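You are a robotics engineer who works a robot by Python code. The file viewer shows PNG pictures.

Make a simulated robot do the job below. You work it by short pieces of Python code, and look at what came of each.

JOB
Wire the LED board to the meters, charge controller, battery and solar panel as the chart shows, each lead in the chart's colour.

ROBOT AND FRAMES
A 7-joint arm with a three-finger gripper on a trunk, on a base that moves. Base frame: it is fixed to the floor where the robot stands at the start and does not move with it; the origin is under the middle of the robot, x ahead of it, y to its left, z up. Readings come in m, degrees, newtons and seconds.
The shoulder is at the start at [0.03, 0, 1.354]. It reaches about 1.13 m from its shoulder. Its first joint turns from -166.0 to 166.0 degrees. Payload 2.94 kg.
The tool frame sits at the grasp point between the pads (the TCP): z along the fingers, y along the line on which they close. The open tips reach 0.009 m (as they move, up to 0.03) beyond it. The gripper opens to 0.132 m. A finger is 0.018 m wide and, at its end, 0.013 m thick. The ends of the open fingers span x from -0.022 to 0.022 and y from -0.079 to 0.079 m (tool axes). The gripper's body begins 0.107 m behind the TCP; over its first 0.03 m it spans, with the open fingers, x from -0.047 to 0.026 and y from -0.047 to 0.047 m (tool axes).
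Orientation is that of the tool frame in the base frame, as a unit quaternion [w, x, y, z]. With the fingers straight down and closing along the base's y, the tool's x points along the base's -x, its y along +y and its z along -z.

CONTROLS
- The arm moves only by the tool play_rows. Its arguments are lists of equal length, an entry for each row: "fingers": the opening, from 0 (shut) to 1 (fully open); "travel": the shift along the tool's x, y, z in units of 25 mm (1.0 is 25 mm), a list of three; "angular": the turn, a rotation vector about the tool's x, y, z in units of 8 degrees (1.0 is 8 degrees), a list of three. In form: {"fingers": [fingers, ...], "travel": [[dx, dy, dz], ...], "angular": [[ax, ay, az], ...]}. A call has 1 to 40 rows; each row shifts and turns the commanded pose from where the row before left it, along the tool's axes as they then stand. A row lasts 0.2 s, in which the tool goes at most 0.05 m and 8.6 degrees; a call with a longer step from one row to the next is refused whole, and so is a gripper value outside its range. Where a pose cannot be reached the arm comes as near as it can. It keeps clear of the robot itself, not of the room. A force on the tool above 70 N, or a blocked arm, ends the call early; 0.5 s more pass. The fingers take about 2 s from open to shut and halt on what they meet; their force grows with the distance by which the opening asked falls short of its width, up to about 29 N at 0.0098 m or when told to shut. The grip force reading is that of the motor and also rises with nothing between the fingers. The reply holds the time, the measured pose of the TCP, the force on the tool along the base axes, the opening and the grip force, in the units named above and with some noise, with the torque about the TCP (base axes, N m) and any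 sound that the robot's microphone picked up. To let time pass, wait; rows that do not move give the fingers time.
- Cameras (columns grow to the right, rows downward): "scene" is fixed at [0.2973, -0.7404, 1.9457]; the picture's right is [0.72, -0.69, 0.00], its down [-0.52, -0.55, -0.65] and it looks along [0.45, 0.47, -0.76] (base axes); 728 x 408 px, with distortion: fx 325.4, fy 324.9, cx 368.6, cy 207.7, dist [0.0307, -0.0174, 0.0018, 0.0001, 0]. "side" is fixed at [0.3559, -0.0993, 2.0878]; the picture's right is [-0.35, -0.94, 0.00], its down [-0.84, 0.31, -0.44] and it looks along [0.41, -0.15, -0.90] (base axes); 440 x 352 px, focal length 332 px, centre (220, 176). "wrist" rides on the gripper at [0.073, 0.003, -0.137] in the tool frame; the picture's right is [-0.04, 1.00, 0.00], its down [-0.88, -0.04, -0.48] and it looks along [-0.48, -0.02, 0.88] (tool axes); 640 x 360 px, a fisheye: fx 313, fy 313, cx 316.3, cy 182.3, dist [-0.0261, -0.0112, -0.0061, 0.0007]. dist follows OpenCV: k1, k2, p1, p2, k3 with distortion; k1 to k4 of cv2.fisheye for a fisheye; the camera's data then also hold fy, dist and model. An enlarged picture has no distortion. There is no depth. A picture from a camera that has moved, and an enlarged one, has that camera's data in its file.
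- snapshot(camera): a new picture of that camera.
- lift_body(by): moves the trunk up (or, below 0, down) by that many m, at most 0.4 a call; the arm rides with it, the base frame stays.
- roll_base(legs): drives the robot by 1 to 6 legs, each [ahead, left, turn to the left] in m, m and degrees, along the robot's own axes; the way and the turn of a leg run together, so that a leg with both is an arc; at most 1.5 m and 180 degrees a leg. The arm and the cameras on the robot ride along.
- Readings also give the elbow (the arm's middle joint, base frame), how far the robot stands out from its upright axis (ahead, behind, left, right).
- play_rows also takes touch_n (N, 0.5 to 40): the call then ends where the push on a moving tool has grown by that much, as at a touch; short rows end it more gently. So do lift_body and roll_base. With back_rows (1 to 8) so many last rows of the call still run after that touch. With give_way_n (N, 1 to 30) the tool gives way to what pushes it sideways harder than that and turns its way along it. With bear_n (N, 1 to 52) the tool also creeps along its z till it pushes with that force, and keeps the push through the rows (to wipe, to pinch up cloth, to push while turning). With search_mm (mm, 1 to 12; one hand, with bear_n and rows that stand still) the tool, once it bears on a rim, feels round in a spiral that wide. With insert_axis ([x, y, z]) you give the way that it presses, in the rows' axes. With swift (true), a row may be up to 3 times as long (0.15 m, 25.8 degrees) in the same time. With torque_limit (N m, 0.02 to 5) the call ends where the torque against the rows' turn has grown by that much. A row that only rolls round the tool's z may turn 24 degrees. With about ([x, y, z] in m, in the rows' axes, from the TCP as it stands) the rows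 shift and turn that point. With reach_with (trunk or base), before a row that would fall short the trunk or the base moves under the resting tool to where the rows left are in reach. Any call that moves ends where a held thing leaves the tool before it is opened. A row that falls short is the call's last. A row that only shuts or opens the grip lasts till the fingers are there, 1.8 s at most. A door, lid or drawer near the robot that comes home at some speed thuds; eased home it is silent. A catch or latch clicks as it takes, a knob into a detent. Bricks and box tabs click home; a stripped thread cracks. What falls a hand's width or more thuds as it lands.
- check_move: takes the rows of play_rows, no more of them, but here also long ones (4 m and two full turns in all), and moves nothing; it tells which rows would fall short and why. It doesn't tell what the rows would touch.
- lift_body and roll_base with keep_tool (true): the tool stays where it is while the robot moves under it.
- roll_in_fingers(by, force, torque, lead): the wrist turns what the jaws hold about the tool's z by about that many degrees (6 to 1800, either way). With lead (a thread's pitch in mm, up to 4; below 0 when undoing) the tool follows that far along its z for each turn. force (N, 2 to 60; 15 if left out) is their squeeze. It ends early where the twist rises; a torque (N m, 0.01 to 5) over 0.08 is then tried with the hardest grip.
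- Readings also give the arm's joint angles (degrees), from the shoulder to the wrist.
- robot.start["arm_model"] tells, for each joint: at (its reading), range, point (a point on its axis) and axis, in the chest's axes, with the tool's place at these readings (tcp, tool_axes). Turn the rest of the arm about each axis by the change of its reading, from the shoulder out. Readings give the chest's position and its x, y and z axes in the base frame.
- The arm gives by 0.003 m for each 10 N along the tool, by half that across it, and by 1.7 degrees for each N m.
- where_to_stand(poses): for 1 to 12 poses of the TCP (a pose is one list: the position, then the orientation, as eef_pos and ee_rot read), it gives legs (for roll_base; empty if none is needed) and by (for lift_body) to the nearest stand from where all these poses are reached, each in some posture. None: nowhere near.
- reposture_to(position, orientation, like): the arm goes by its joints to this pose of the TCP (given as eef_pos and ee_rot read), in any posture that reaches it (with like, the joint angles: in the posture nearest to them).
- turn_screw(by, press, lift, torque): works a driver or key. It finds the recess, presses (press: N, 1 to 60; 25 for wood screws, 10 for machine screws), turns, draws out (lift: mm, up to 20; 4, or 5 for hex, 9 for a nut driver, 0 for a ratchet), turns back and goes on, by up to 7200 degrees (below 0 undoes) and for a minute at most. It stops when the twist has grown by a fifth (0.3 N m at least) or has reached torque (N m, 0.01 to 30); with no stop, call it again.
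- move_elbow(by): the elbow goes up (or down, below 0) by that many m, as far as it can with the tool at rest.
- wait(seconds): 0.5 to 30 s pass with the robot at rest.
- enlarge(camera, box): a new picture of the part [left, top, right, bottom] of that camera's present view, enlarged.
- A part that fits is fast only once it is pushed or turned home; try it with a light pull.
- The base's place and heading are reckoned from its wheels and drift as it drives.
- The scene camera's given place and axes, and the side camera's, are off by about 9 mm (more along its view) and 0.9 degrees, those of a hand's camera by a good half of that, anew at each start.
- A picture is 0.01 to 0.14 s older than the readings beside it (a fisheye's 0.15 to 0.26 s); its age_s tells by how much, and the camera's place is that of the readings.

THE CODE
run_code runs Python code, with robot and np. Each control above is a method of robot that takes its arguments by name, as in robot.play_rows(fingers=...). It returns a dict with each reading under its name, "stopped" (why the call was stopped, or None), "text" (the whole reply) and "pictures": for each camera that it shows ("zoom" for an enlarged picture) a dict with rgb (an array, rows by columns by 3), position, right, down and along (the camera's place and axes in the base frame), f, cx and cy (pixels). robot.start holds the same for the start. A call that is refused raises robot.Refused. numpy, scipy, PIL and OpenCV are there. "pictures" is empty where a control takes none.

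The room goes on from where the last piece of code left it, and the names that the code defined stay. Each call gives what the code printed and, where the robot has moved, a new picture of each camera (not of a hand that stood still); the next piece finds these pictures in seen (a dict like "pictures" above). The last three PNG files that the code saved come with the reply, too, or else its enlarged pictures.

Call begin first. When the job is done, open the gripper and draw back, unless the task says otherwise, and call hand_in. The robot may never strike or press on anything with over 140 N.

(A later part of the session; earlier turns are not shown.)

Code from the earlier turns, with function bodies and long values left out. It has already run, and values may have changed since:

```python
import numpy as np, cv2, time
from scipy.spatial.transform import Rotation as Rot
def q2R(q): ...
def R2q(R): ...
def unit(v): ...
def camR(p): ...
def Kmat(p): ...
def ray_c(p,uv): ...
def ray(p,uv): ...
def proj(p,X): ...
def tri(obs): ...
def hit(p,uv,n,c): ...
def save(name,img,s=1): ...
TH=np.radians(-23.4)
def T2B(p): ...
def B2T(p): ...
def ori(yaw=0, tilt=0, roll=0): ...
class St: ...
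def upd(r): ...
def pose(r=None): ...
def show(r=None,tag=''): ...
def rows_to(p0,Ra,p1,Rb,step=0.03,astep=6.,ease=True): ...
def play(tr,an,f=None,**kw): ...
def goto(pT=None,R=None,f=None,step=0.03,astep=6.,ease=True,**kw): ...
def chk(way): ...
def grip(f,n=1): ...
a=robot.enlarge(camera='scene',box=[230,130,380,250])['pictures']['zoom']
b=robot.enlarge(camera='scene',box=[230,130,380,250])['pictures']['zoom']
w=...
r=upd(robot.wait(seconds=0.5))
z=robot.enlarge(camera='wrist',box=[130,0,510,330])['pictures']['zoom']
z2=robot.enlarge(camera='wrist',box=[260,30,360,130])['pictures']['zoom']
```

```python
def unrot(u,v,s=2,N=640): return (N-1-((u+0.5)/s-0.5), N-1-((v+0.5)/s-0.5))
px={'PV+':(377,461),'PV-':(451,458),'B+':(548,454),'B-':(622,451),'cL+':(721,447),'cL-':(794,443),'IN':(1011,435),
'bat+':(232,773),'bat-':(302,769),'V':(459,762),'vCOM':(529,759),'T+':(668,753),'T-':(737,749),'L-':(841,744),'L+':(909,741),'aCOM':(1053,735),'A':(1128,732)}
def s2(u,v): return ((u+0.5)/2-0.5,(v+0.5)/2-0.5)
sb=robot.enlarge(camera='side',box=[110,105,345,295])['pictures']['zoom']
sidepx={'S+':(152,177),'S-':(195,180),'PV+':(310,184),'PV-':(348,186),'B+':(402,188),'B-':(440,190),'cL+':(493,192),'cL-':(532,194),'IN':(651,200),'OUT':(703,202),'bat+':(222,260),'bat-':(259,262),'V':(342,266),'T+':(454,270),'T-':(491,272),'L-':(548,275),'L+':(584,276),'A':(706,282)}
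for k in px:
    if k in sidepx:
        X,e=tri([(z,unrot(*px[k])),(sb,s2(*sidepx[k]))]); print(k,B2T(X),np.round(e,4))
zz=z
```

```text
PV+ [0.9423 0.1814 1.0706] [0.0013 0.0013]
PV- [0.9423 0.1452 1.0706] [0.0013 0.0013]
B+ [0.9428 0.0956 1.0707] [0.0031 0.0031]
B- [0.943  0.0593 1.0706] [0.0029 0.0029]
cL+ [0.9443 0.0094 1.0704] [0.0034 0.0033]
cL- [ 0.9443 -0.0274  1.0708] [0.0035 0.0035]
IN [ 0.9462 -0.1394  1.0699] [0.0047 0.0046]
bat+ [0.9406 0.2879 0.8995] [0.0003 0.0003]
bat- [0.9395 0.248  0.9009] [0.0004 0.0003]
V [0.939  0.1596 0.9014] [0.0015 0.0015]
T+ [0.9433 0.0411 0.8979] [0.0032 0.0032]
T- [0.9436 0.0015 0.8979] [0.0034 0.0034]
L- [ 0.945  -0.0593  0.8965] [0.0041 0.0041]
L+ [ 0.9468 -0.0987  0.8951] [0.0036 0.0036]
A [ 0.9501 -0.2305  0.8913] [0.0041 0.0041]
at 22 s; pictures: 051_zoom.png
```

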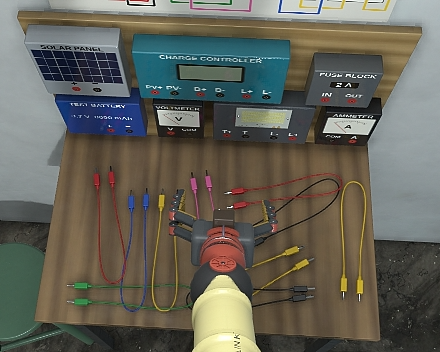

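```python
lib2 = r'''
HE=np.zeros(6)   # camera-frame correction: rotvec, shift
def fix(p,he=None):
    he=HE if he is None else he
    q=dict(p); R=camR(p)
    U,_,Vt=np.linalg.svd(R); R=U@Vt
    q['position']=np.array(p['position'])+R@he[3:6]
    R=R@Rot.from_rotvec(he[:3]).as_matrix(); q['right'],q['down'],q['along']=R.T
    return q
def wsnap(): return robot.snapshot(camera='wrist')['pictures']['wrist']
def wzoom(w,XT,half=50,cam='wrist'):
    uv=proj(fix(w) if cam=='wrist' else w,T2B(XT)); H,W=w['rgb'].shape[:2]
    u=float(np.clip(uv[0],half,W-half)); v=float(np.clip(uv[1],half,H-half))
    return robot.enlarge(camera=cam,box=[int(u-half),int(v-half),int(u+half),int(v+half)])['pictures']['zoom']
def rectify(p,c,e1,e2,half,res):
    # c,e1,e2 in table axes; returns picture with e1 to the right and e2 down
    h1,h2=(half,half) if np.isscalar(half) else half
    n1=int(round(h1/res)); n2=int(round(h2/res))
    a,b=np.meshgrid(np.arange(-n1,n1+1)*res,np.arange(-n2,n2+1)*res)
    X=np.array(c)+a[...,None]*np.array(e1)+b[...,None]*np.array(e2)
    Xb=T2B(X.reshape(-1,3))
    if p.get('model') is None:
        cc=(Xb-p['position'])@camR(p); zc=np.maximum(cc[:,2],1e-3)
        uv=np.c_[p['f']*cc[:,0]/zc+p['cx'],p.get('fy',p['f'])*cc[:,1]/zc+p['cy']]
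    else: uv=proj(p,Xb)
    uv=uv.reshape(X.shape[0],X.shape[1],2).astype(np.float32)
    return cv2.remap(p['rgb'],uv[...,0],uv[...,1],cv2.INTER_CUBIC)
def ring(p,c,half=0.014,res=0.0001):
    im=rectify(p,c,[0,-1,0],[0,0,-1],half,res)
    g=im[...,1].astype(np.float32)+im[...,2].astype(np.float32)
    n=int(0.0042/res); a,b=np.meshgrid(np.arange(-n,n+1)*res,np.arange(-n,n+1)*res); rr=np.hypot(a,b)
    t=np.exp(-((rr-0.0029)/0.0005)**2).astype(np.float32)
    m=cv2.matchTemplate(g,t,cv2.TM_CCOEFF_NORMED); _,s,_,l=cv2.minMaxLoc(m)
    N=(im.shape[0]-1)/2
    dy=-(l[0]+n-N)*res; dz=-(l[1]+n-N)*res
    return np.array(c)+[0,dy,dz],s,im,(l[0]+n,l[1]+n)
def strip(p): return {a:b for a,b in p.items() if a!='rgb'}
def tile(ims,n):
    h=max(i.shape[0] for i in ims); w=max(i.shape[1] for i in ims)
    out=np.zeros((h*((len(ims)+n-1)//n),w*n,3),np.uint8)
    for k,i in enumerate(ims): out[(k//n)*h:(k//n)*h+i.shape[0],(k%n)*w:(k%n)*w+i.shape[1]]=i
    return out
'''
open('lib2.py','w').write(lib2); exec(lib2)
SK={k:B2T(hit(zz,unrot(*px[k]),T2B([1,0,0]),0.943)) for k in px}
SK['OUT']=np.array([0.943,SK['IN'][1]-0.05,SK['IN'][2]])
for k in ['S+','S-','OUT']:
    SK[k]=B2T(hit(sb,s2(*sidepx[k]),T2B([1,0,0]),0.943))+(SK['PV+']-B2T(hit(sb,s2(*sidepx['PV+']),T2B([1,0,0]),0.943)) if k!='OUT' else SK['IN']-B2T(hit(sb,s2(*sidepx['IN']),T2B([1,0,0]),0.943)))
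OBS=[]
def observe(view,half=0.014,thr=0.6,keys=None):
    w=wsnap(); ims=[]; out=[]
    for k in (keys or SK):
        uv=proj(fix(w),T2B(SK[k]))
        if not(70<uv[0]<570 and 12<uv[1]<315): continue
        z=wzoom(w,SK[k],45); X,s,im,l=ring(fix(z),SK[k],half)
        im=im.copy(); cv2.circle(im,l,45,(0,255,0) if s>thr else (255,0,255),1); cv2.putText(im,'%s %.2f'%(k,s),(2,16),0,0.6,(255,255,255),1); ims.append(im)
        if s>thr:
            OBS.append((view,k,strip(z),proj(fix(z),T2B(X)))); out.append((k,np.round((X-SK[k])[1:]*1000,1).tolist(),round(s,2)))
    return ims,out
t0=time.time(); ims,out=observe(0); print(out,time.time()-t0); save('a.png',tile(ims,5))
print({k:v for k,v in SK.items()})
```

```text
[('PV+', [0.0, 0.0], 0.91), ('PV-', [0.2, 0.1], 0.91), ('B+', [0.1, 0.2], 0.92), ('B-', [0.3, 0.2], 0.92), ('cL+', [0.3, 0.3], 0.93), ('cL-', [0.3, -0.1], 0.93), ('IN', [0.5, 0.5], 0.74), ('bat+', [0.5, 0.4], 0.94), ('bat-', [0.6, -0.1], 0.93), ('V', [0.4, 0.1], 0.93), ('vCOM', [0.6, 0.2], 0.93), ('T+', [0.6, 0.4], 0.94), ('T-', [0.2, -0.3], 0.93), ('L-', [0.4, -0.3], 0.95), ('L+', [-0.3, -0.3], 0.95), ('aCOM', [0.2, 0.1], 0.95), ('A', [-0.1, 0.3], 0.97)] 18.233261346817017
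{'PV+': array([0.943 , 0.183 , 1.0701]), 'PV-': array([0.943 , 0.1466, 1.0702]), 'B+': array([0.943 , 0.0988, 1.0704]), 'B-': array([0.943 , 0.0622, 1.0705]), 'cL+': array([0.943 , 0.0129, 1.0706]), 'cL-': array([ 0.943 , -0.0235,  1.0712]), 'IN': array([ 0.943 , -0.1326,  1.071 ]), 'bat+': array([0.943 , 0.2891, 0.8978]), 'bat-': array([0.943 , 0.2501, 0.8984]), 'V': array([0.943 , 0.1623, 0.8982]), 'vCOM': array([0.943 , 0.1229, 0.8981]), 'T+': array([0.943 , 0.0443, 0.8978]), 'T-': array([0.943 , 0.005 , 0.8984]), 'L-': array([ 0.943 , -0.0544,  0.8985]), 'L+': array([ 0.943 , -0.0934,  0.8985]), 'aCOM': array([ 0.943 , -0.1765,  0.8981]), 'A': array([ 0.943 , -0.2201,  0.8978]), 'OUT': array([ 0.943 , -0.1814,  1.072 ]), 'S+': array([0.943 , 0.3347, 1.0688]), 'S-': array([0.943 , 0.2936, 1.0671])}
at 22 s; pictures: a.png
```

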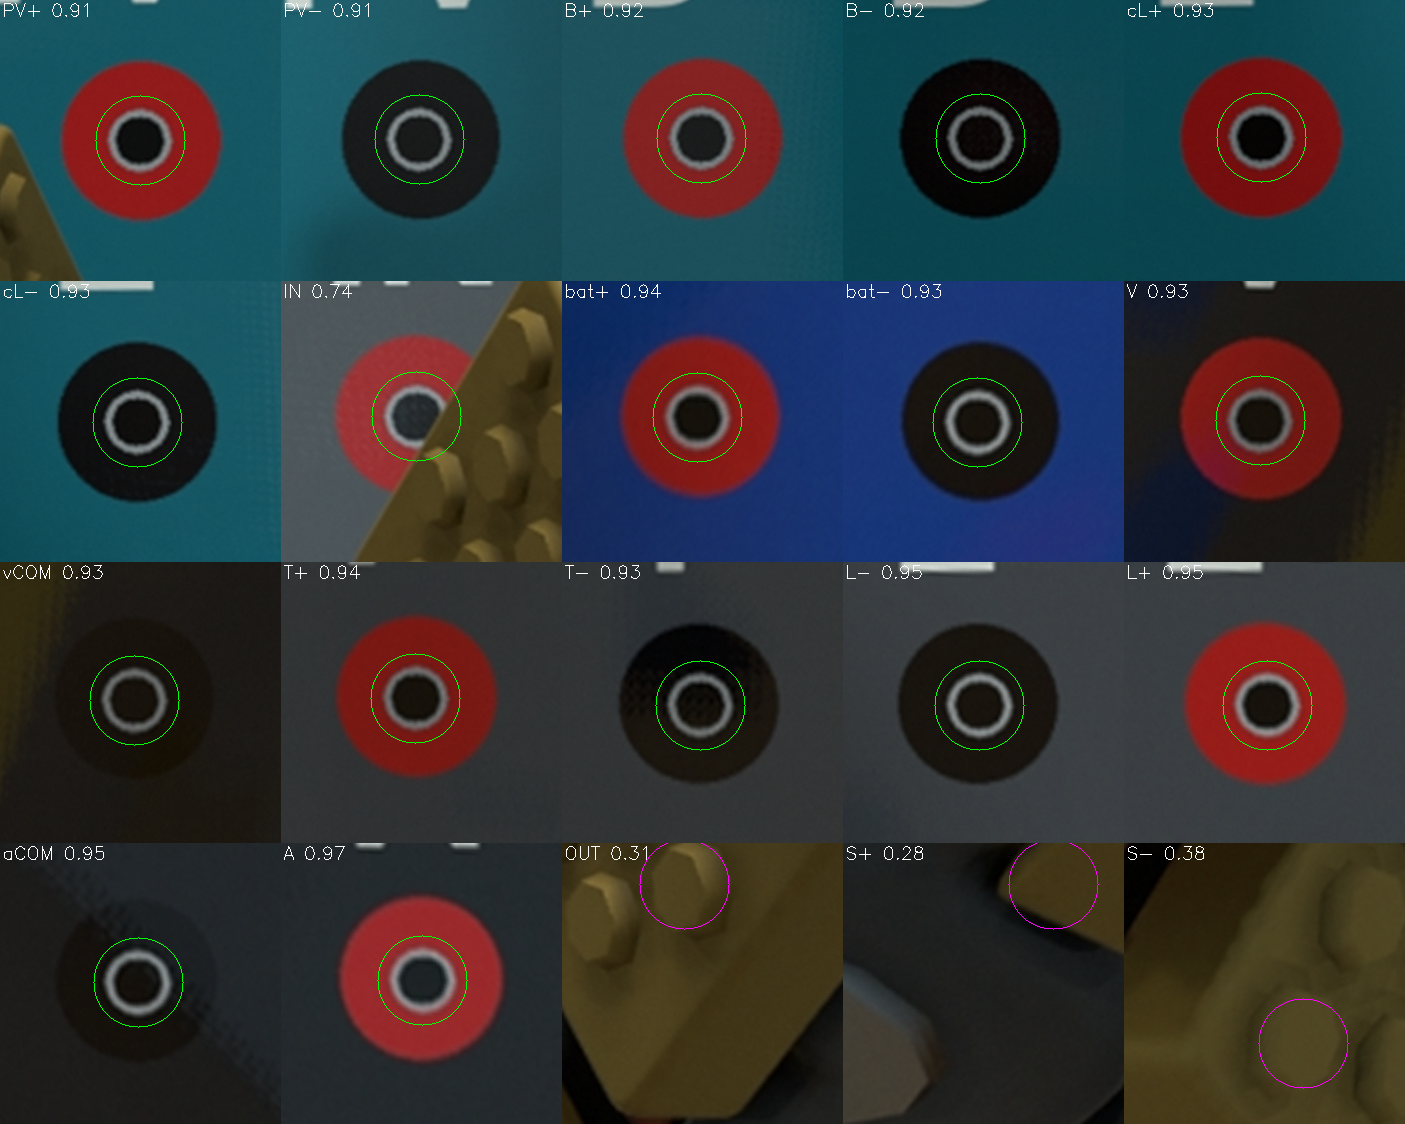

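```python
r=goto([0.62,0.05,1.2],ori(0,0)); show(); print(r['joint angles'])
r=upd(robot.lift_body(by=-0.25,keep_tool=True)); show(); print(r['text'])
r=upd(robot.roll_base(legs=[[0.11,0,0]])); show(); print(r['text'])
```

```text
t 23.9 pT [0.6841 0.0505 1.1254] yaw/roll/tilt [ 0.1  0.1 29.3] FT [-1.1  0.2 -0.1] gap 0.1316 grip 0.4 stop None
[19.5, 34.1, -2.3, 118.2, -74.3, 1.8, 77.8]
 t 28.3 pT [0.6841 0.0505 1.1255] yaw/roll/tilt [ 0.2  0.1 29.4] FT [ 0.8 -0.1 -0.2] gap 0.1316 grip 0.0 stop None
t: 28.3
eef_pos: [0.6479, -0.2253, 1.1255]
ee_rot: [0.249, 0.195, 0.948, -0.05]
ft_force: [0.7, -0.4, -0.2]
wrist_torque: [-0.02, 0.02, 0.01]
finger_gap: 0.1316
grip_force: 0.0
joint angles: [19.4, 19.9, -14.2, 113.1, -3.5, 31.8, 6.4]
elbow: [0.1628, -0.0451, 1.523]
trunk travel left (down, up): [-0.159, 0.381]
robot x, y, heading: [0.0019, 0.0006, -0.1]
stands out: [0.701, 0.27, 0.272, 0.302]
chest position: [0.0051, -0.0004, 1.0956]
chest axes: [[1.0, 0.0, -0.0041], [0.0, 1.0, 0.0003], [0.0041, -0.0003, 1.0]]
 t 29.9 pT [0.7817 0.093  1.1264] yaw/roll/tilt [ 0.1  0.  29.5] FT [-0.8  0.6  1.6] gap 0.1316 grip 0.1 stop None
t: 29.9
eef_pos: [0.7543, -0.2251, 1.1264]
ee_rot: [0.249, 0.195, 0.947, -0.051]
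ft_force: [-0.5, 0.9, 1.6]
wrist_torque: [0.0, -0.02, 0.02]
finger_gap: 0.1316
grip_force: 0.1
joint angles: [19.5, 19.7, -14.2, 113.3, -3.3, 31.7, 6.3]
elbow: [0.272, -0.0446, 1.5246]
trunk travel left (down, up): [-0.159, 0.381]
robot x, y, heading: [0.1084, 0.0011, -0.2]
stands out: [0.697, 0.285, 0.272, 0.302]
chest position: [0.1115, 0.0011, 1.0949]
chest axes: [[1.0, 0.0005, -0.0029], [-0.0005, 1.0, 0.0003], [0.0029, -0.0003, 1.0]]
at 30 s; pictures: scene, wrist, side
```

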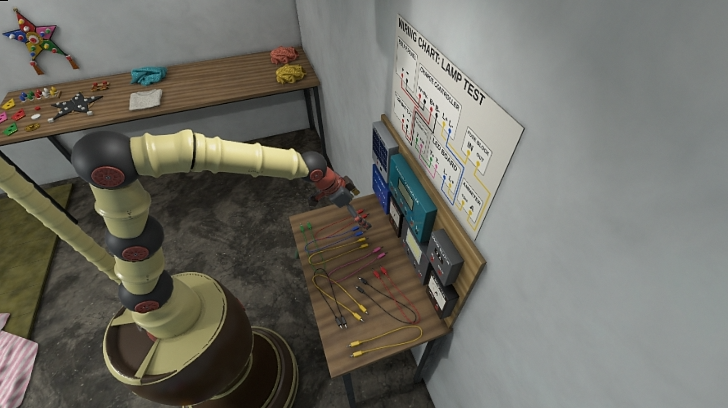

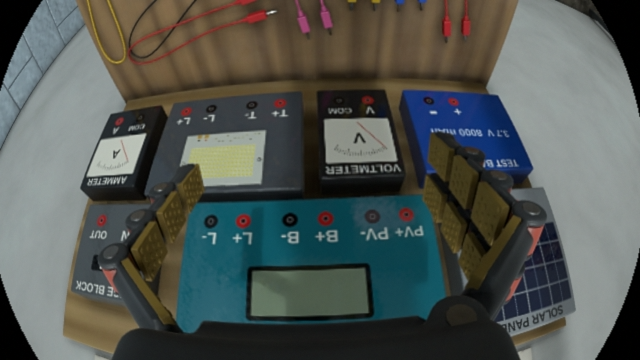

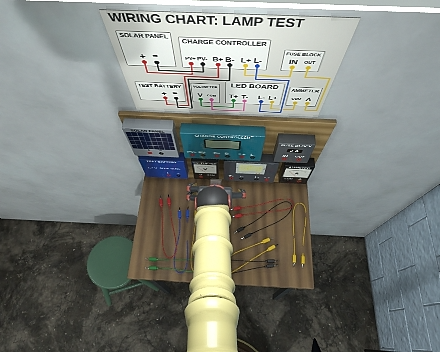

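```python
lib3 = r'''
class Short(Exception): pass
def go(pT=None,R=None,f=None,tol=0.008,**kw):
    p0,Ra=pose()
    pT=B2T(p0) if pT is None else np.array(pT,float); R=Ra if R is None else R
    r=goto(pT,R,f,**kw); p,Rn=pose()
    e=np.linalg.norm(B2T(p)-pT); a=np.degrees(np.linalg.norm(Rot.from_matrix(Rn.T@R).as_rotvec()))
    if r['stopped'] or e>tol or a>2.5:
        print(r['text']); raise Short('err %.4f %.1f stopped %s'%(e,a,r['stopped']))
    return r
def rest(s=0.5): return upd(robot.wait(seconds=s))
'''
open('lib3.py','w').write(lib3); exec(lib3)
OBS0=list(OBS); OBS.clear()
views=[([0.78,0.05,1.10],(0,28,0)),([0.80,0.27,1.12],(0,25,0)),([0.82,0.25,0.98],(0,20,0)),([0.82,0.05,0.98],(0,20,0)),([0.82,-0.15,0.98],(0,20,0)),([0.80,-0.15,1.12],(0,25,0))]
allims=[]
for i,(p,o) in enumerate(views):
    go(p,ori(*o)); r=rest(1.0); show(); print(r['joint angles'],r['chest position'])
    ims,out=observe(i+1,half=0.016,thr=0.8); print(out)
```

```text
t 31.7 pT [0.7819 0.0516 1.1   ] yaw/roll/tilt [ 0.1  0.  27.8] FT [0.7 0.4 0.1] gap 0.1316 grip 0.0 stop None
[24.2, 20.7, -12.8, 113.6, 1.1, 30.6, -1.7] [0.1142, -0.0001, 1.0954]
[('PV-', [1.6, -2.9], 0.9), ('B+', [1.5, -2.9], 0.9), ('B-', [1.9, -2.8], 0.92), ('cL+', [1.9, -2.7], 0.92), ('cL-', [1.8, -3.2], 0.92), ('bat+', [1.5, -2.7], 0.94), ('bat-', [1.7, -3.1], 0.93), ('V', [1.7, -3.1], 0.94), ('vCOM', [1.8, -3.1], 0.94), ('T+', [1.8, -2.9], 0.94), ('T-', [1.5, -3.6], 0.94), ('L-', [1.6, -3.7], 0.96), ('L+', [0.9, -3.7], 0.96), ('aCOM', [1.3, -3.5], 0.97), ('A', [0.8, -3.2], 0.96), ('S+', [-4.6, -2.4], 0.84)]
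 t 35.7 pT [0.8019 0.2698 1.1173] yaw/roll/tilt [ 0.   0.  25.1] FT [0.6 0.5 0.7] gap 0.1316 grip 0.0 stop None
[2.6, 27.7, -12.7, 99.7, -13.0, 42.2, 28.8] [0.1154, 0.0019, 1.094]
[('PV+', [5.1, -2.3], 0.93), ('PV-', [4.7, -2.3], 0.94), ('cL+', [2.7, -2.4], 0.96), ('cL-', [1.9, -2.9], 0.96), ('bat+', [6.5, -3.9], 0.95), ('bat-', [6.1, -4.4], 0.96), ('V', [4.4, -4.6], 0.97), ('vCOM', [3.8, -4.7], 0.96), ('T+', [2.6, -4.5], 0.97), ('T-', [1.5, -5.3], 0.97), ('L-', [0.5, -5.5], 0.96), ('L+', [-0.7, -5.5], 0.93), ('S+', [1.5, -1.4], 0.92), ('S-', [3.1, 0.4], 0.9)]
 t 38.7 pT [0.8223 0.2484 0.9806] yaw/roll/tilt [-0.1  0.1 20.2] FT [0.5 0.2 0.3] gap 0.1316 grip 0.1 stop None
[5.7, 35.3, -6.9, 98.9, -10.8, 33.5, 25.9] [0.116, 0.0016, 1.094]
[('bat+', [7.4, -4.9], 0.92), ('bat-', [7.2, -5.3], 0.92), ('V', [6.1, -5.3], 0.93), ('vCOM', [6.0, -5.0], 0.93), ('T+', [5.0, -4.8], 0.95), ('T-', [4.2, -5.4], 0.96), ('L-', [3.6, -5.6], 0.97)]
 t 42.5 pT [0.8176 0.0511 0.9809] yaw/roll/tilt [-0.1 -0.2 19.9] FT [ 0.6 -0.1 -0.2] gap 0.1316 grip 0.1 stop None
[23.8, 30.4, -4.0, 103.8, 0.0, 29.7, -0.4] [0.1143, -0.0009, 1.095]
[('bat+', [4.0, -7.0], 0.94), ('vCOM', [3.0, -6.8], 0.93), ('T+', [2.5, -6.4], 0.94), ('T-', [2.1, -6.8], 0.94), ('L-', [1.8, -6.9], 0.95), ('aCOM', [1.2, -6.1], 0.96), ('A', [0.6, -5.7], 0.97)]
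 t 45.7 pT [ 0.8208 -0.1465  0.9796] yaw/roll/tilt [ 0.1 -0.  19.8] FT [-0.2  0.   0. ] gap 0.1316 grip 0.1 stop None
[42.2, 34.0, -3.3, 96.3, 11.2, 34.4, -27.0] [0.1142, -0.0023, 1.0961]
[('V', [0.4, -6.3], 0.94), ('vCOM', [0.7, -6.1], 0.94), ('L-', [0.9, -6.6], 0.93), ('L+', [0.4, -6.5], 0.93), ('aCOM', [1.1, -6.2], 0.94), ('A', [0.7, -6.0], 0.95)]
 t 48.5 pT [ 0.7994 -0.1528  1.1212] yaw/roll/tilt [ 0.1  0.2 24.9] FT [ 0.1 -1.5  0. ] gap 0.1316 grip 0.0 stop None
[44.2, 24.0, -6.3, 96.6, 13.0, 42.8, -28.6] [0.1129, -0.0018, 1.0944]
[('PV-', [-1.1, -4.9], 0.94), ('IN', [-0.4, -5.0], 0.93), ('bat+', [-0.2, -5.5], 0.86), ('bat-', [-0.1, -6.2], 0.91), ('V', [-0.2, -6.1], 0.94), ('vCOM', [0.0, -6.1], 0.95), ('T+', [0.0, -6.0], 0.96), ('T-', [-0.2, -6.7], 0.96), ('L-', [-0.2, -6.9], 0.96), ('L+', [-0.8, -6.9], 0.96), ('aCOM', [-0.2, -6.7], 0.97), ('A', [-0.7, -6.7], 0.97), ('OUT', [-1.3, -5.9], 0.94)]
at 48 s; pictures: scene, wrist, side, 170_zoom.png, 171_zoom.png, 172_zoom.png
```

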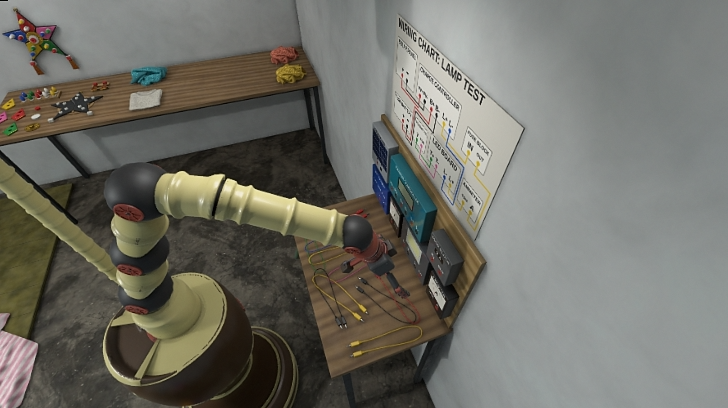

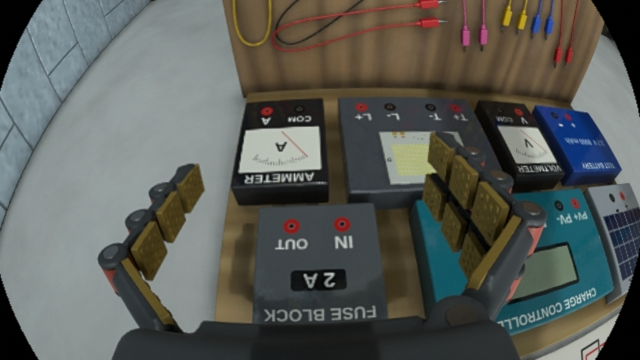

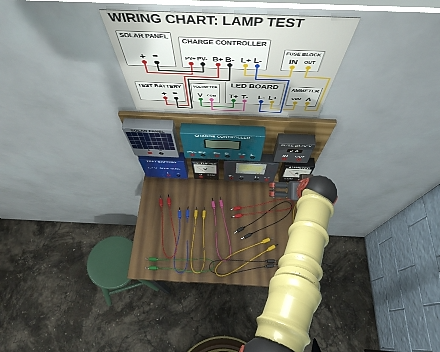

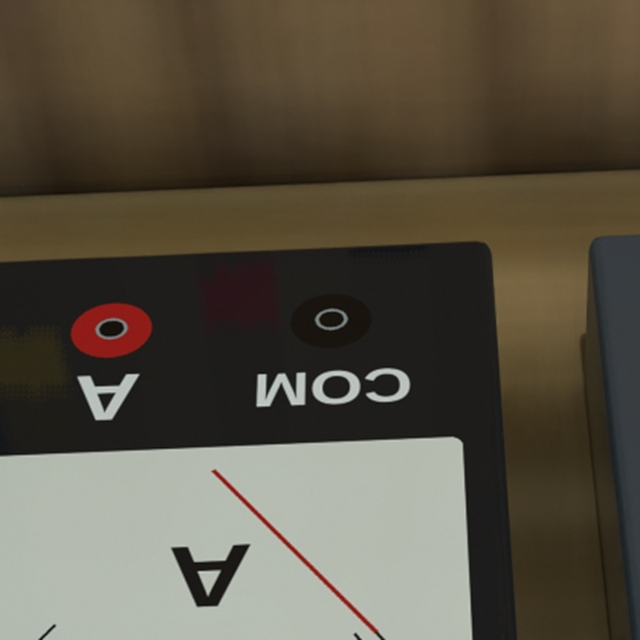

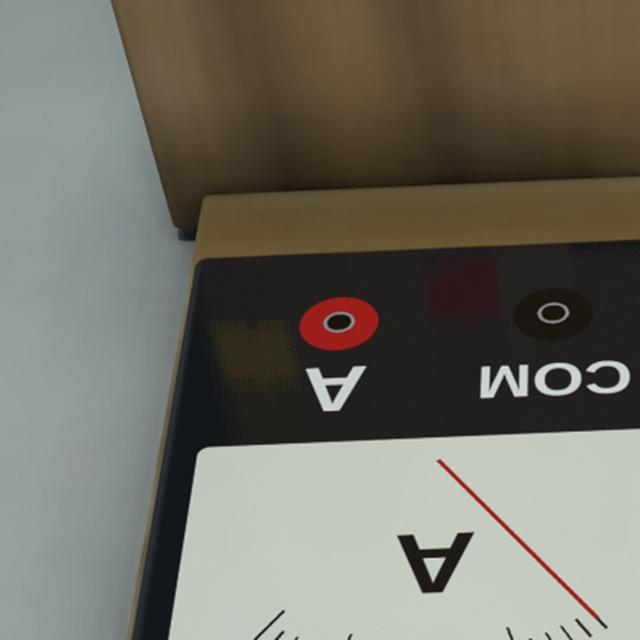

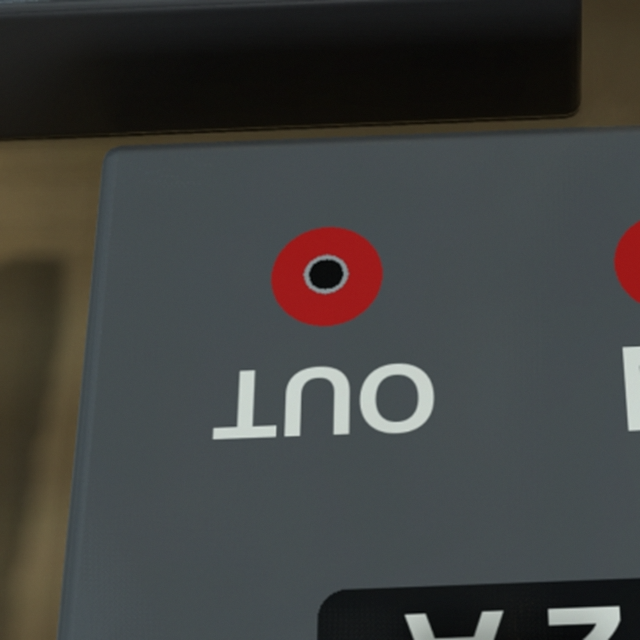

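```python
views=[([0.78,-0.05,1.05],(40,15,0)),([0.78,0.05,1.05],(0,15,25)),([0.78,0.10,1.05],(0,15,-25)),([0.78,0.15,1.05],(-40,15,0)),([0.78,0.05,1.05],(0,-8,0)),([0.72,0.05,1.15],(0,25,0))]
for i,(p,o) in enumerate(views):
    go(p,ori(*o)); r=rest(1.0); show(); print(r['joint angles'])
    ims,out=observe(i+7,half=0.018,thr=0.8); print(len(out))
from scipy.optimize import least_squares
keys=list(SK)
def bundle(obs,he0):
    def res(x):
        he=x[:6]; P=x[6:].reshape(-1,3); out=[]
        for v,k,p,uv in obs:
            q=fix(p,he); X=T2B(P[keys.index(k)]); d=ray(q,uv)
            e=np.cross(X-q['position'],d); out.append(e*1000)
        return np.r_[np.concatenate(out),he[:3]/0.01*0.3,he[3:]/0.005*0.3]
    s=least_squares(res,np.r_[he0,np.array([SK[k] for k in keys]).ravel()],x_scale=0.01,loss='soft_l1',f_scale=0.7)
    return s
s=bundle(OBS,HE); print(np.degrees(s.x[:3]),s.x[3:6]*1000)
e=s.fun[:-6].reshape(-1,3); vs=np.array([o[0] for o in OBS])
for v in np.unique(vs): print(v,(vs==v).sum(),np.sqrt((e[vs==v]**2).sum(1).mean()).round(2),e[vs==v].mean(0).round(2))
for k,X in zip(keys,s.x[6:].reshape(-1,3)): print(k,X)
save('a.png',tile(ims,5),0.5)
```

```text
t 51.7 pT [ 0.7796 -0.0515  1.0481] yaw/roll/tilt [39.8 -0.3 15.1] FT [0.1 0.2 0. ] gap 0.1316 grip 0.1 stop None
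[37.7, 27.5, -3.4, 95.8, 15.5, 51.7, -63.0]
10
 t 55.0 pT [0.7808 0.0507 1.051 ] yaw/roll/tilt [-0.1 25.1 14.9] FT [-0.4  0.1  0. ] gap 0.1316 grip 0.0 stop None
[34.7, 25.1, -1.1, 100.0, 35.8, 50.5, -29.8]
11
 t 59.1 pT [0.7802 0.1002 1.0502] yaw/roll/tilt [  0.  -24.8  15.4] FT [ 0.  -0.1  0. ] gap 0.1316 grip 0.1 stop None
[8.8, 25.4, -0.4, 98.6, -35.5, 52.0, 32.4]
12
 t 62.4 pT [0.7793 0.1498 1.0479] yaw/roll/tilt [-39.9  -0.4  14.9] FT [ 0.7  0.6 -0.5] gap 0.1316 grip 0.0 stop None
[10.4, 25.8, -0.6, 94.7, -15.4, 51.9, 61.6]
10
 t 66.4 pT [0.7796 0.0487 1.0504] yaw/roll/tilt [-0.2  0.2 -7.9] FT [-0.1 -0.  -1.1] gap 0.1316 grip 0.1 stop None
[24.1, 35.9, -3.5, 80.5, 0.1, 74.7, -0.5]
0
 t 69.5 pT [0.7202 0.0534 1.1511] yaw/roll/tilt [ 0.1  0.1 25. ] FT [-0.1 -0.3  0.2] gap 0.1316 grip 0.1 stop None
[23.9, 5.5, 0.1, 109.8, 0.4, 39.5, -0.8]
16
[-0.3467  0.2787  0.216 ] [  0.6997   0.5005 -13.3162]
1 16 0.69 [-0.3  -0.29 -0.28]
2 14 0.65 [ 0.11  0.41 -0.32]
3 7 0.45 [ 0.15 -0.22  0.28]
4 7 0.36 [ 0.02  0.27 -0.15]
5 6 0.7 [ 0.1  -0.6   0.05]
6 13 0.62 [-0.05  0.56 -0.04]
7 10 0.9 [-0.14  0.79 -0.16]
8 11 0.6 [ 0.09 -0.43  0.11]
9 12 0.85 [-0.26 -0.54  0.5 ]
10 10 0.35 [ 0.06  0.25 -0.2 ]
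12 16 0.52 [ 0.19 -0.2   0.34]
PV+ [0.9369 0.1894 1.0759]
PV- [0.9371 0.1522 1.0756]
B+ [0.9376 0.1037 1.0756]
B- [0.9367 0.0668 1.0761]
cL+ [0.935  0.0172 1.0767]
cL- [ 0.9345 -0.0195  1.0768]
IN [ 0.9371 -0.1306  1.0749]
bat+ [0.9386 0.2993 0.9001]
bat- [0.9384 0.2592 0.9001]
V [0.9377 0.1693 0.9007]
vCOM [0.9375 0.1293 0.9007]
T+ [0.937  0.0493 0.9006]
T- [0.9368 0.0093 0.9007]
L- [ 0.9363 -0.0506  0.901 ]
L+ [ 0.936  -0.0905  0.9012]
aCOM [ 0.9357 -0.1734  0.9011]
A [ 0.9355 -0.2173  0.9011]
OUT [ 0.9361 -0.1806  1.0756]
S+ [0.9406 0.34   1.0742]
S- [0.9241 0.298  1.0827]
at 69 s; pictures: scene, wrist, side, a.png
```

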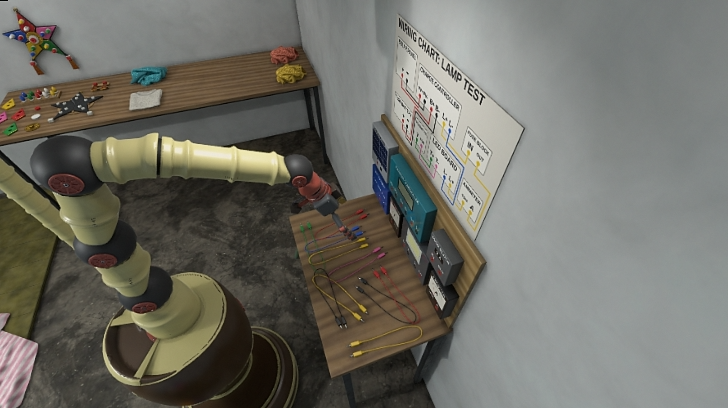

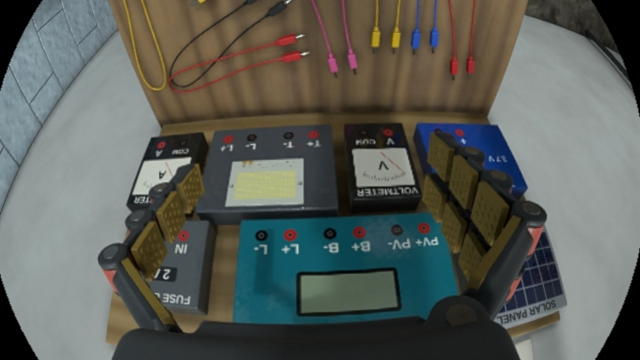

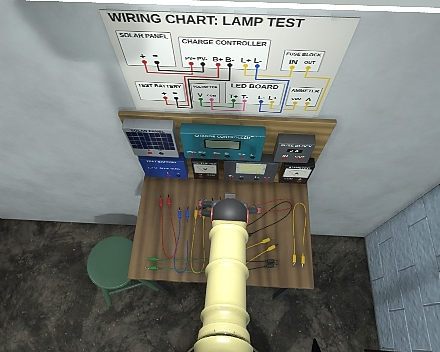

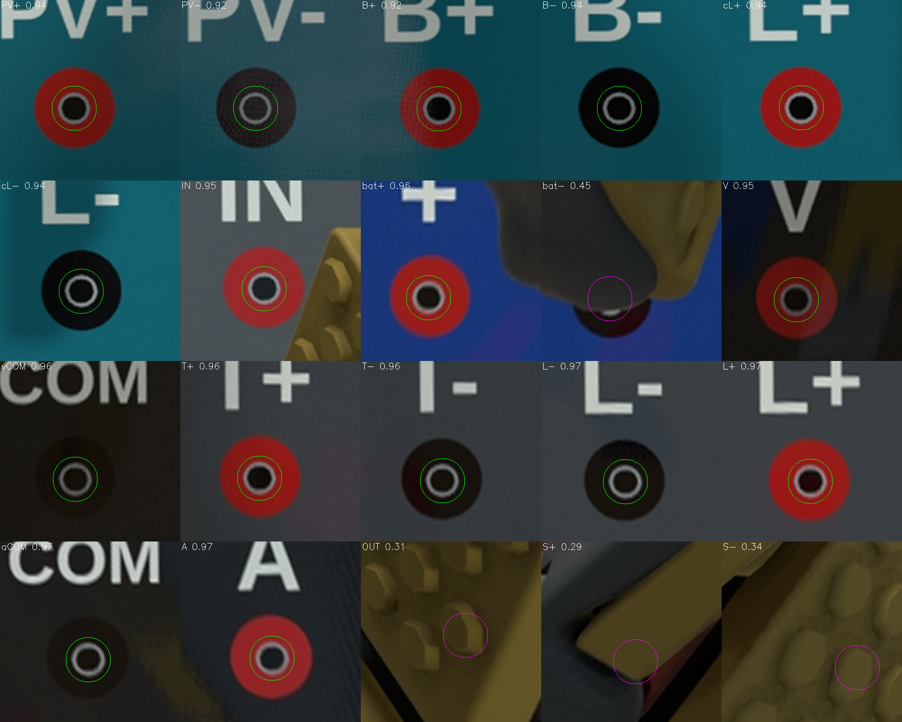

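```python
up=['PV+','PV-','B+','B-','cL+','cL-','IN','OUT','S+','S-']
def unpack(x):
    he=x[:6]; X0,sl,zl,zu,zs,fs=x[6:12]; Y=x[12:]
    return he,{k:np.array([X0+sl*y,y,(zu if k in up else zl)+zs*y]) for k,y in zip(keys,Y)},fs
def res2(x,usef):
    he,P,fs=unpack(x); out=[]
    for v,k,p,uv in OBS:
        q=fix(p,he); q['f']=q['f']*(1+fs*usef); d=ray(q,uv); out.append(np.cross(T2B(P[k])-q['position'],d)*1000)
    return np.r_[np.concatenate(out),he[:3]/0.01*0.3,he[3:]/0.007*0.3,fs*1]
for usef in (1,0):
    s2_=least_squares(res2,np.r_[s.x[:6],0.937,0,0.9,1.075,0,0,[SK[k][1] for k in keys]],x_scale=0.01,args=(usef,))
    print(usef,np.degrees(s2_.x[:3]),s2_.x[3:6]*1000,s2_.x[6:12],np.sqrt((s2_.fun**2).sum()/len(OBS)))
HE,P,_=unpack(s2_.x)
PB={k:T2B(v) for k,v in P.items()}
TH=TH-np.arctan(s2_.x[7]); RT=Rot.from_euler('z',TH).as_matrix(); print(np.degrees(TH))
SK={k:B2T(v) for k,v in PB.items()}
for k in SK: print(k,SK[k])
go([0.79,0.12,0.96],ori(0,0)); rest(1); show()
w=wsnap()
zA=wzoom(w,[0.79,0.09,0.835],60); save('a.png',np.rot90(zA['rgb'],2),1.5)
zA2=wzoom(w,[0.75,0.12,0.835],150); save('b.png',np.rot90(zA2['rgb'],2),1.5)
```

```text
1 [-0.3399  0.3131  0.2131] [  0.3906   0.5916 -12.2424] [ 0.9367  0.0057  0.9009  1.0758 -0.0014 -0.0028] 0.6725986873976821
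0 [-0.33    0.3128  0.2127] [  0.3871   0.7055 -13.1842] [ 0.9367  0.0057  0.9009  1.0758 -0.0013  0.    ] 0.6755657925217199
-23.724642357447852
PV+ [0.9367 0.1948 1.0756]
PV- [0.9367 0.1576 1.0756]
B+ [0.9367 0.1088 1.0757]
B- [0.9367 0.072  1.0757]
cL+ [0.9367 0.0218 1.0758]
cL- [ 0.9367 -0.0152  1.0758]
IN [ 0.9367 -0.1251  1.076 ]
bat+ [0.9367 0.3043 0.9005]
bat- [0.9367 0.2642 0.9005]
V [0.9367 0.1745 0.9007]
vCOM [0.9367 0.1345 0.9007]
T+ [0.9367 0.0546 0.9008]
T- [0.9367 0.0146 0.9009]
L- [ 0.9367 -0.0453  0.901 ]
L+ [ 0.9367 -0.0853  0.901 ]
aCOM [ 0.9367 -0.1681  0.9011]
A [ 0.9367 -0.2119  0.9012]
OUT [ 0.9367 -0.1752  1.076 ]
S+ [0.9367 0.3442 1.0754]
S- [0.9367 0.3045 1.0754]
 t 72.9 pT [0.7902 0.118  0.9591] yaw/roll/tilt [ 0.2 -0.2 -0.2] FT [ 0.2  0.4 -0.4] gap 0.1316 grip 0.2 stop None
at 73 s; pictures: scene, wrist, side, a.png, b.png
```

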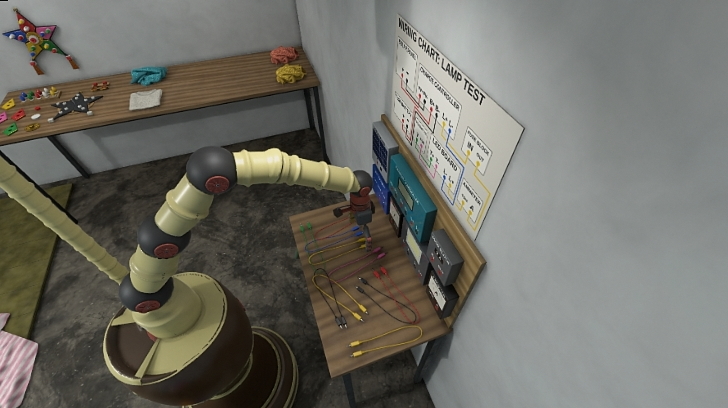

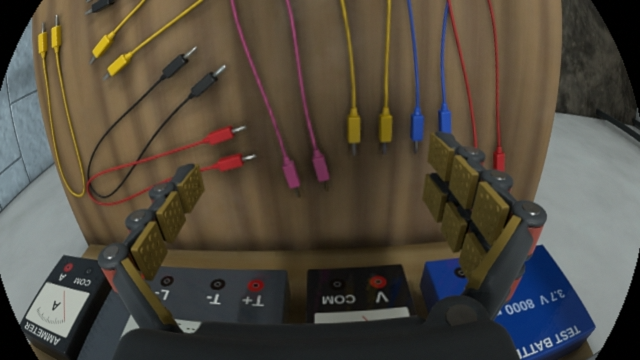

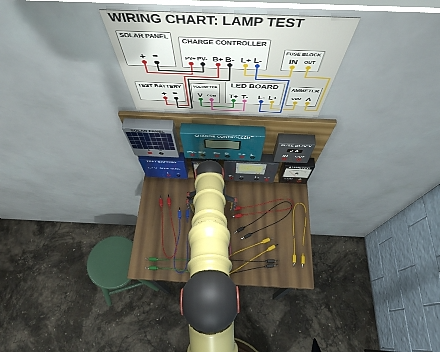

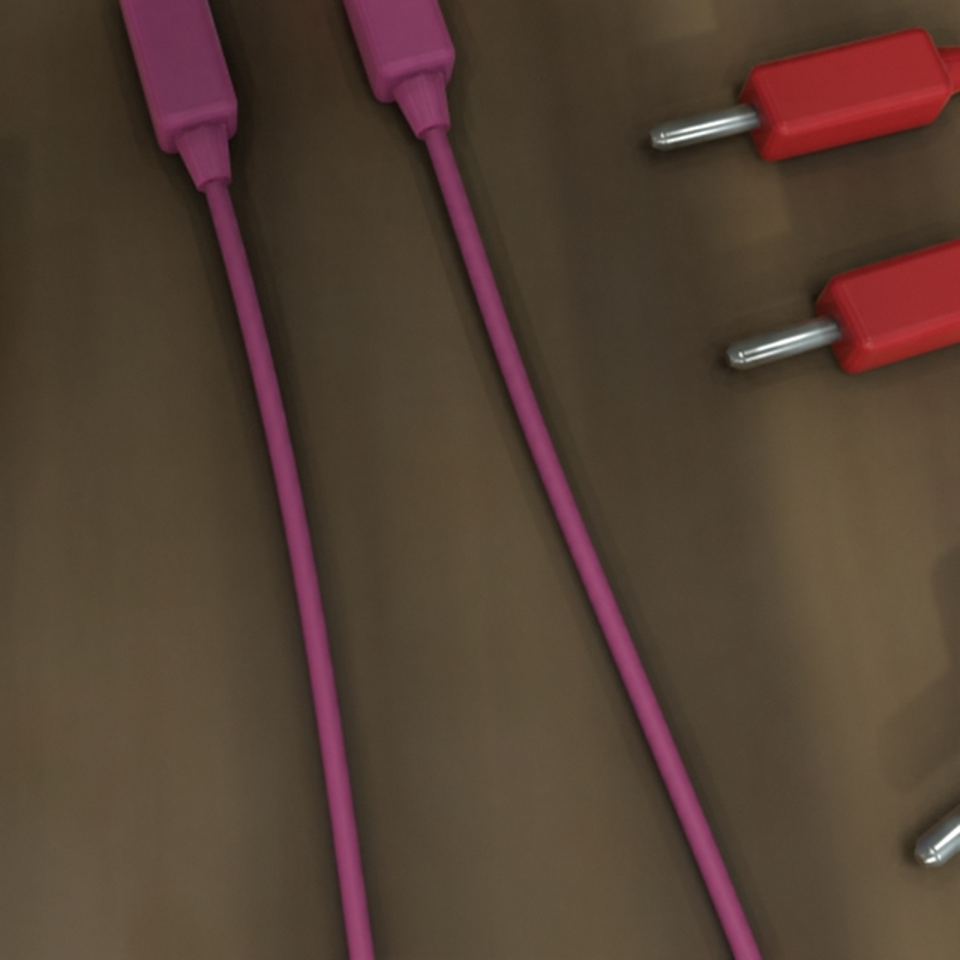

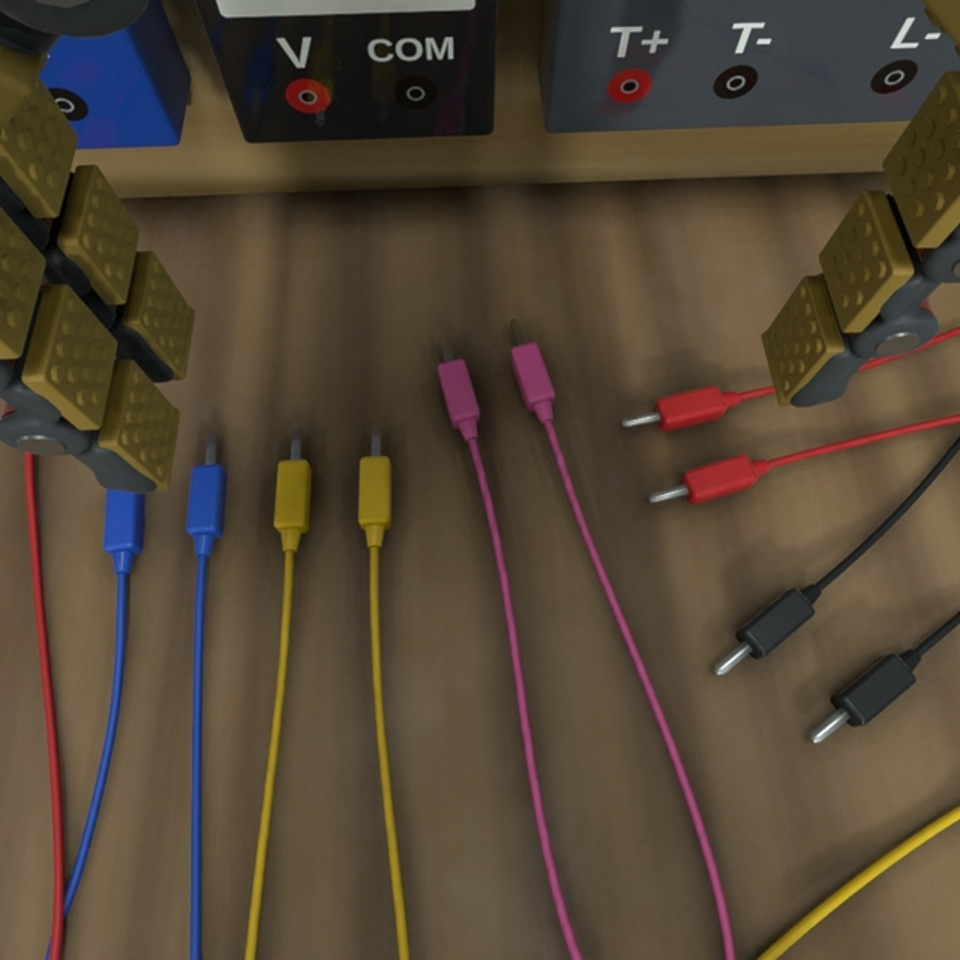

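```python
c=[0.81,0.015,0.835]
zB=fix(wzoom(w,c,50))
go([0.80,-0.03,0.93],ori(-20,5,-15)); rest(1); show()
w2=wsnap(); zC=fix(wzoom(w2,c,55))
save('a.png',zB['rgb'],1.5); save('b.png',zC['rgb'],1.5)
```

```text
t 75.8 pT [ 0.8003 -0.0291  0.931 ] yaw/roll/tilt [-20.2 -14.9   5.2] FT [-0.7  0.3  0.1] gap 0.1316 grip 0.0 stop None
at 76 s; pictures: scene, wrist, side, a.png, b.png
```

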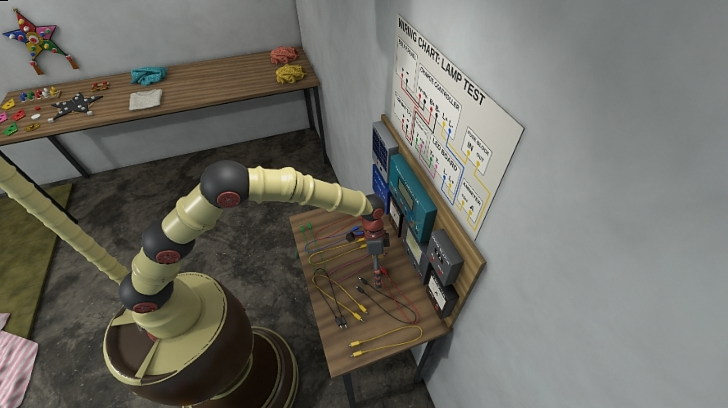

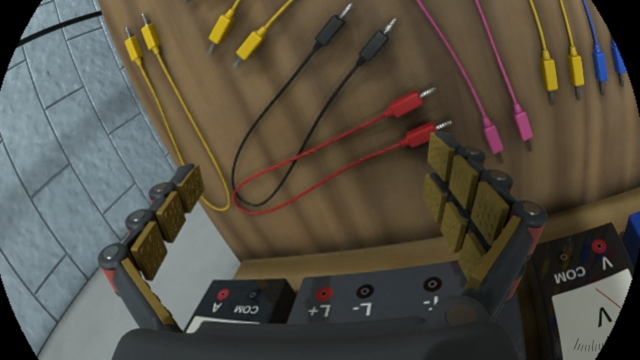

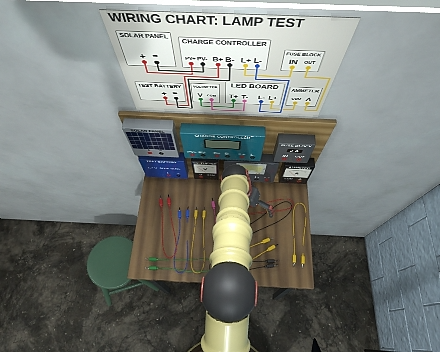

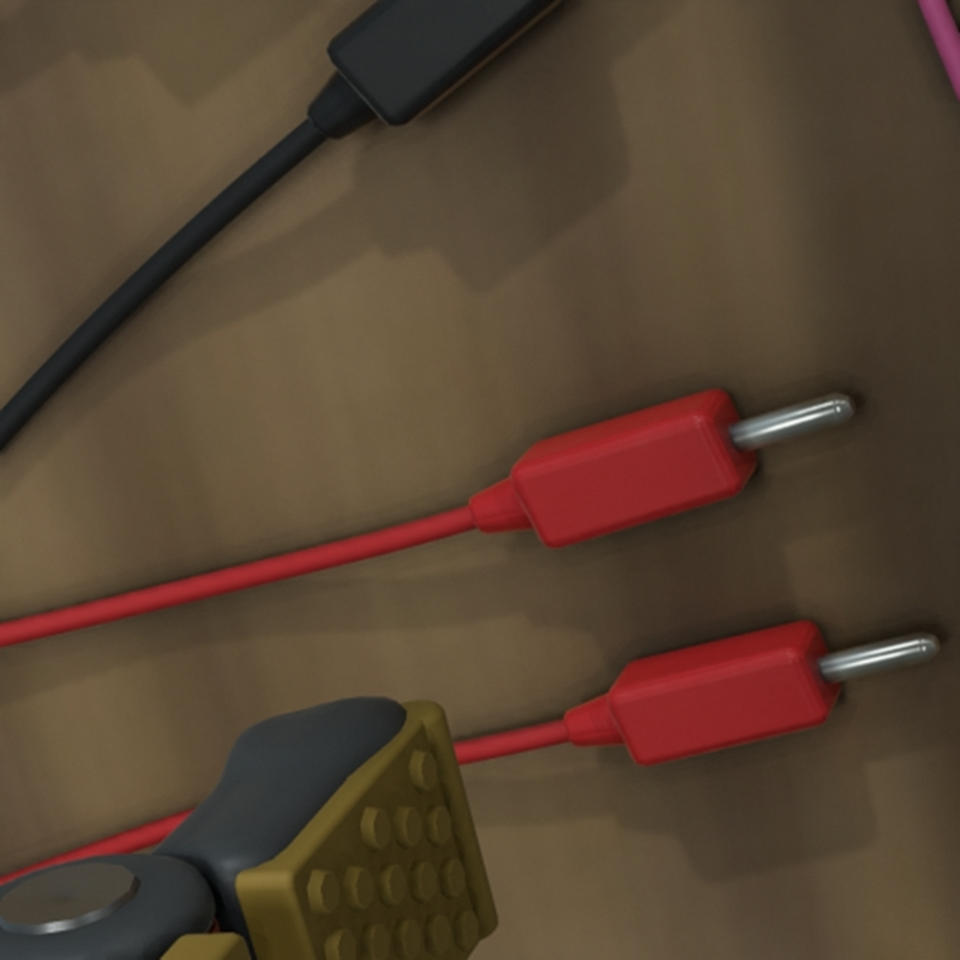

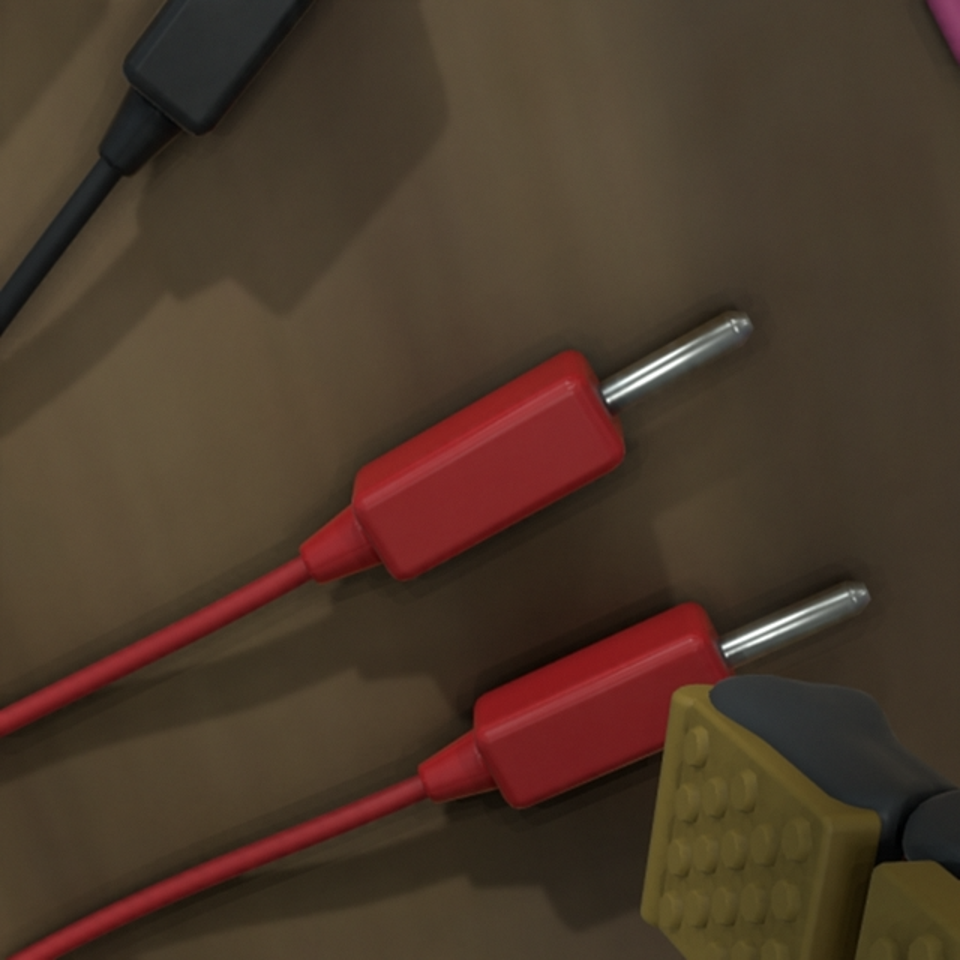

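```python
def s15(u,v): return ((u+0.5)/1.5-0.5,(v+0.5)/1.5-0.5)
pts={'tip1':((851,406),(751,323)),'base1':((735,437),(607,395)),'cone1':((476,517),(308,566)),'tip2':((936,645),(869,594)),'base2':((824,668),(724,653)),'cone2':((571,730),(427,784)),
'topFR1':((738,489),(620,459)),'topRR1':((552,542),(400,575)),'topRL1':((518,480),(363,512)),'topFL1':((703,420),(576,385))}
Q={}
for k,(a,b) in pts.items():
    X,e=tri([(zB,s15(*a)),(zC,s15(*b))]); Q[k]=B2T(X); print(k,Q[k],np.round(e,4))
for a,b in [('tip1','base1'),('base1','cone1'),('tip2','base2'),('base2','cone2'),('topFR1','topRR1'),('topRR1','topRL1')]: print(a,b,np.linalg.norm(Q[a]-Q[b]))
go([0.70,0.06,1.15],ori(0,-12)); rest(1); show()
def ortho(z=0.835,res=0.0006,c=(0.765,0.06),half=(0.37,0.24)):
    w=wsnap(); out=None
    im=rectify(fix(w),[c[0],c[1],z],[0,-1,0],[-1,0,0],half,res)
    for bx in [[90,0,330,240],[310,0,550,240],[90,120,330,360],[310,120,550,360],[200,30,440,270]]:
        zz=fix(robot.enlarge(camera='wrist',box=bx)['pictures']['zoom'])
        i2=rectify(zz,[c[0],c[1],z],[0,-1,0],[-1,0,0],half,res)
        m=rectify(dict(zz,rgb=np.full(zz['rgb'].shape,255,np.uint8)),[c[0],c[1],z],[0,-1,0],[-1,0,0],half,res)[...,0]
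        m=cv2.erode(m,np.ones((5,5),np.uint8))==255; im[m]=i2[m]
    im=im.copy(); n2,n1=(im.shape[0]-1)//2,(im.shape[1]-1)//2
    for x in np.arange(0.5,1.01,0.05):
        v=int(round(n2-(x-c[0])/res)); cv2.line(im,(0,v),(12,v),(255,255,255),1); cv2.putText(im,'%.2f'%x,(14,v+4),0,0.45,(255,255,255),1)
        for y in np.arange(-0.3,0.45,0.05):
            u=int(round(n1-(y-c[1])/res)); cv2.circle(im,(u,v),1,(255,255,255),-1)
    for y in np.arange(-0.3,0.45,0.05):
        u=int(round(n1-(y-c[1])/res)); cv2.putText(im,'%.2f'%y,(u-18,im.shape[0]-5),0,0.45,(255,255,255),1)
    return im
om=ortho(); save('a.png',om)
```

```text
tip1 [0.8063 0.0484 0.8104] [0.0003 0.0003]
base1 [0.8093 0.0334 0.8109] [0.0005 0.0005]
cone1 [ 0.819  -0.0019  0.8099] [0.0004 0.0004]
tip2 [0.8391 0.0546 0.8106] [0.0002 0.0002]
base2 [0.8421 0.0392 0.8098] [0.0002 0.0002]
cone2 [0.8494 0.0042 0.8102] [0.0003 0.0003]
topFR1 [0.8155 0.0333 0.8133] [0.0002 0.0002]
topRR1 [0.822  0.008  0.8122] [0.0003 0.0003]
topRL1 [0.8129 0.0063 0.8143] [0.0002 0.0002]
topFL1 [0.8061 0.0307 0.814 ] [0.0003 0.0003]
tip1 base1 0.01531337803198364
base1 cone1 0.036545041453939824
tip2 base2 0.01574105688534545
base2 cone2 0.03578023582374128
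topFR1 topRR1 0.02611625755071311
topRR1 topRL1 0.009527549315499241
 t 79.3 pT [0.6986 0.0575 1.1479] yaw/roll/tilt [  0.1  -0.  -11.8] FT [0.4 0.2 0.2] gap 0.1316 grip 0.1 stop None
at 79 s; pictures: scene, wrist, side, a.png
```

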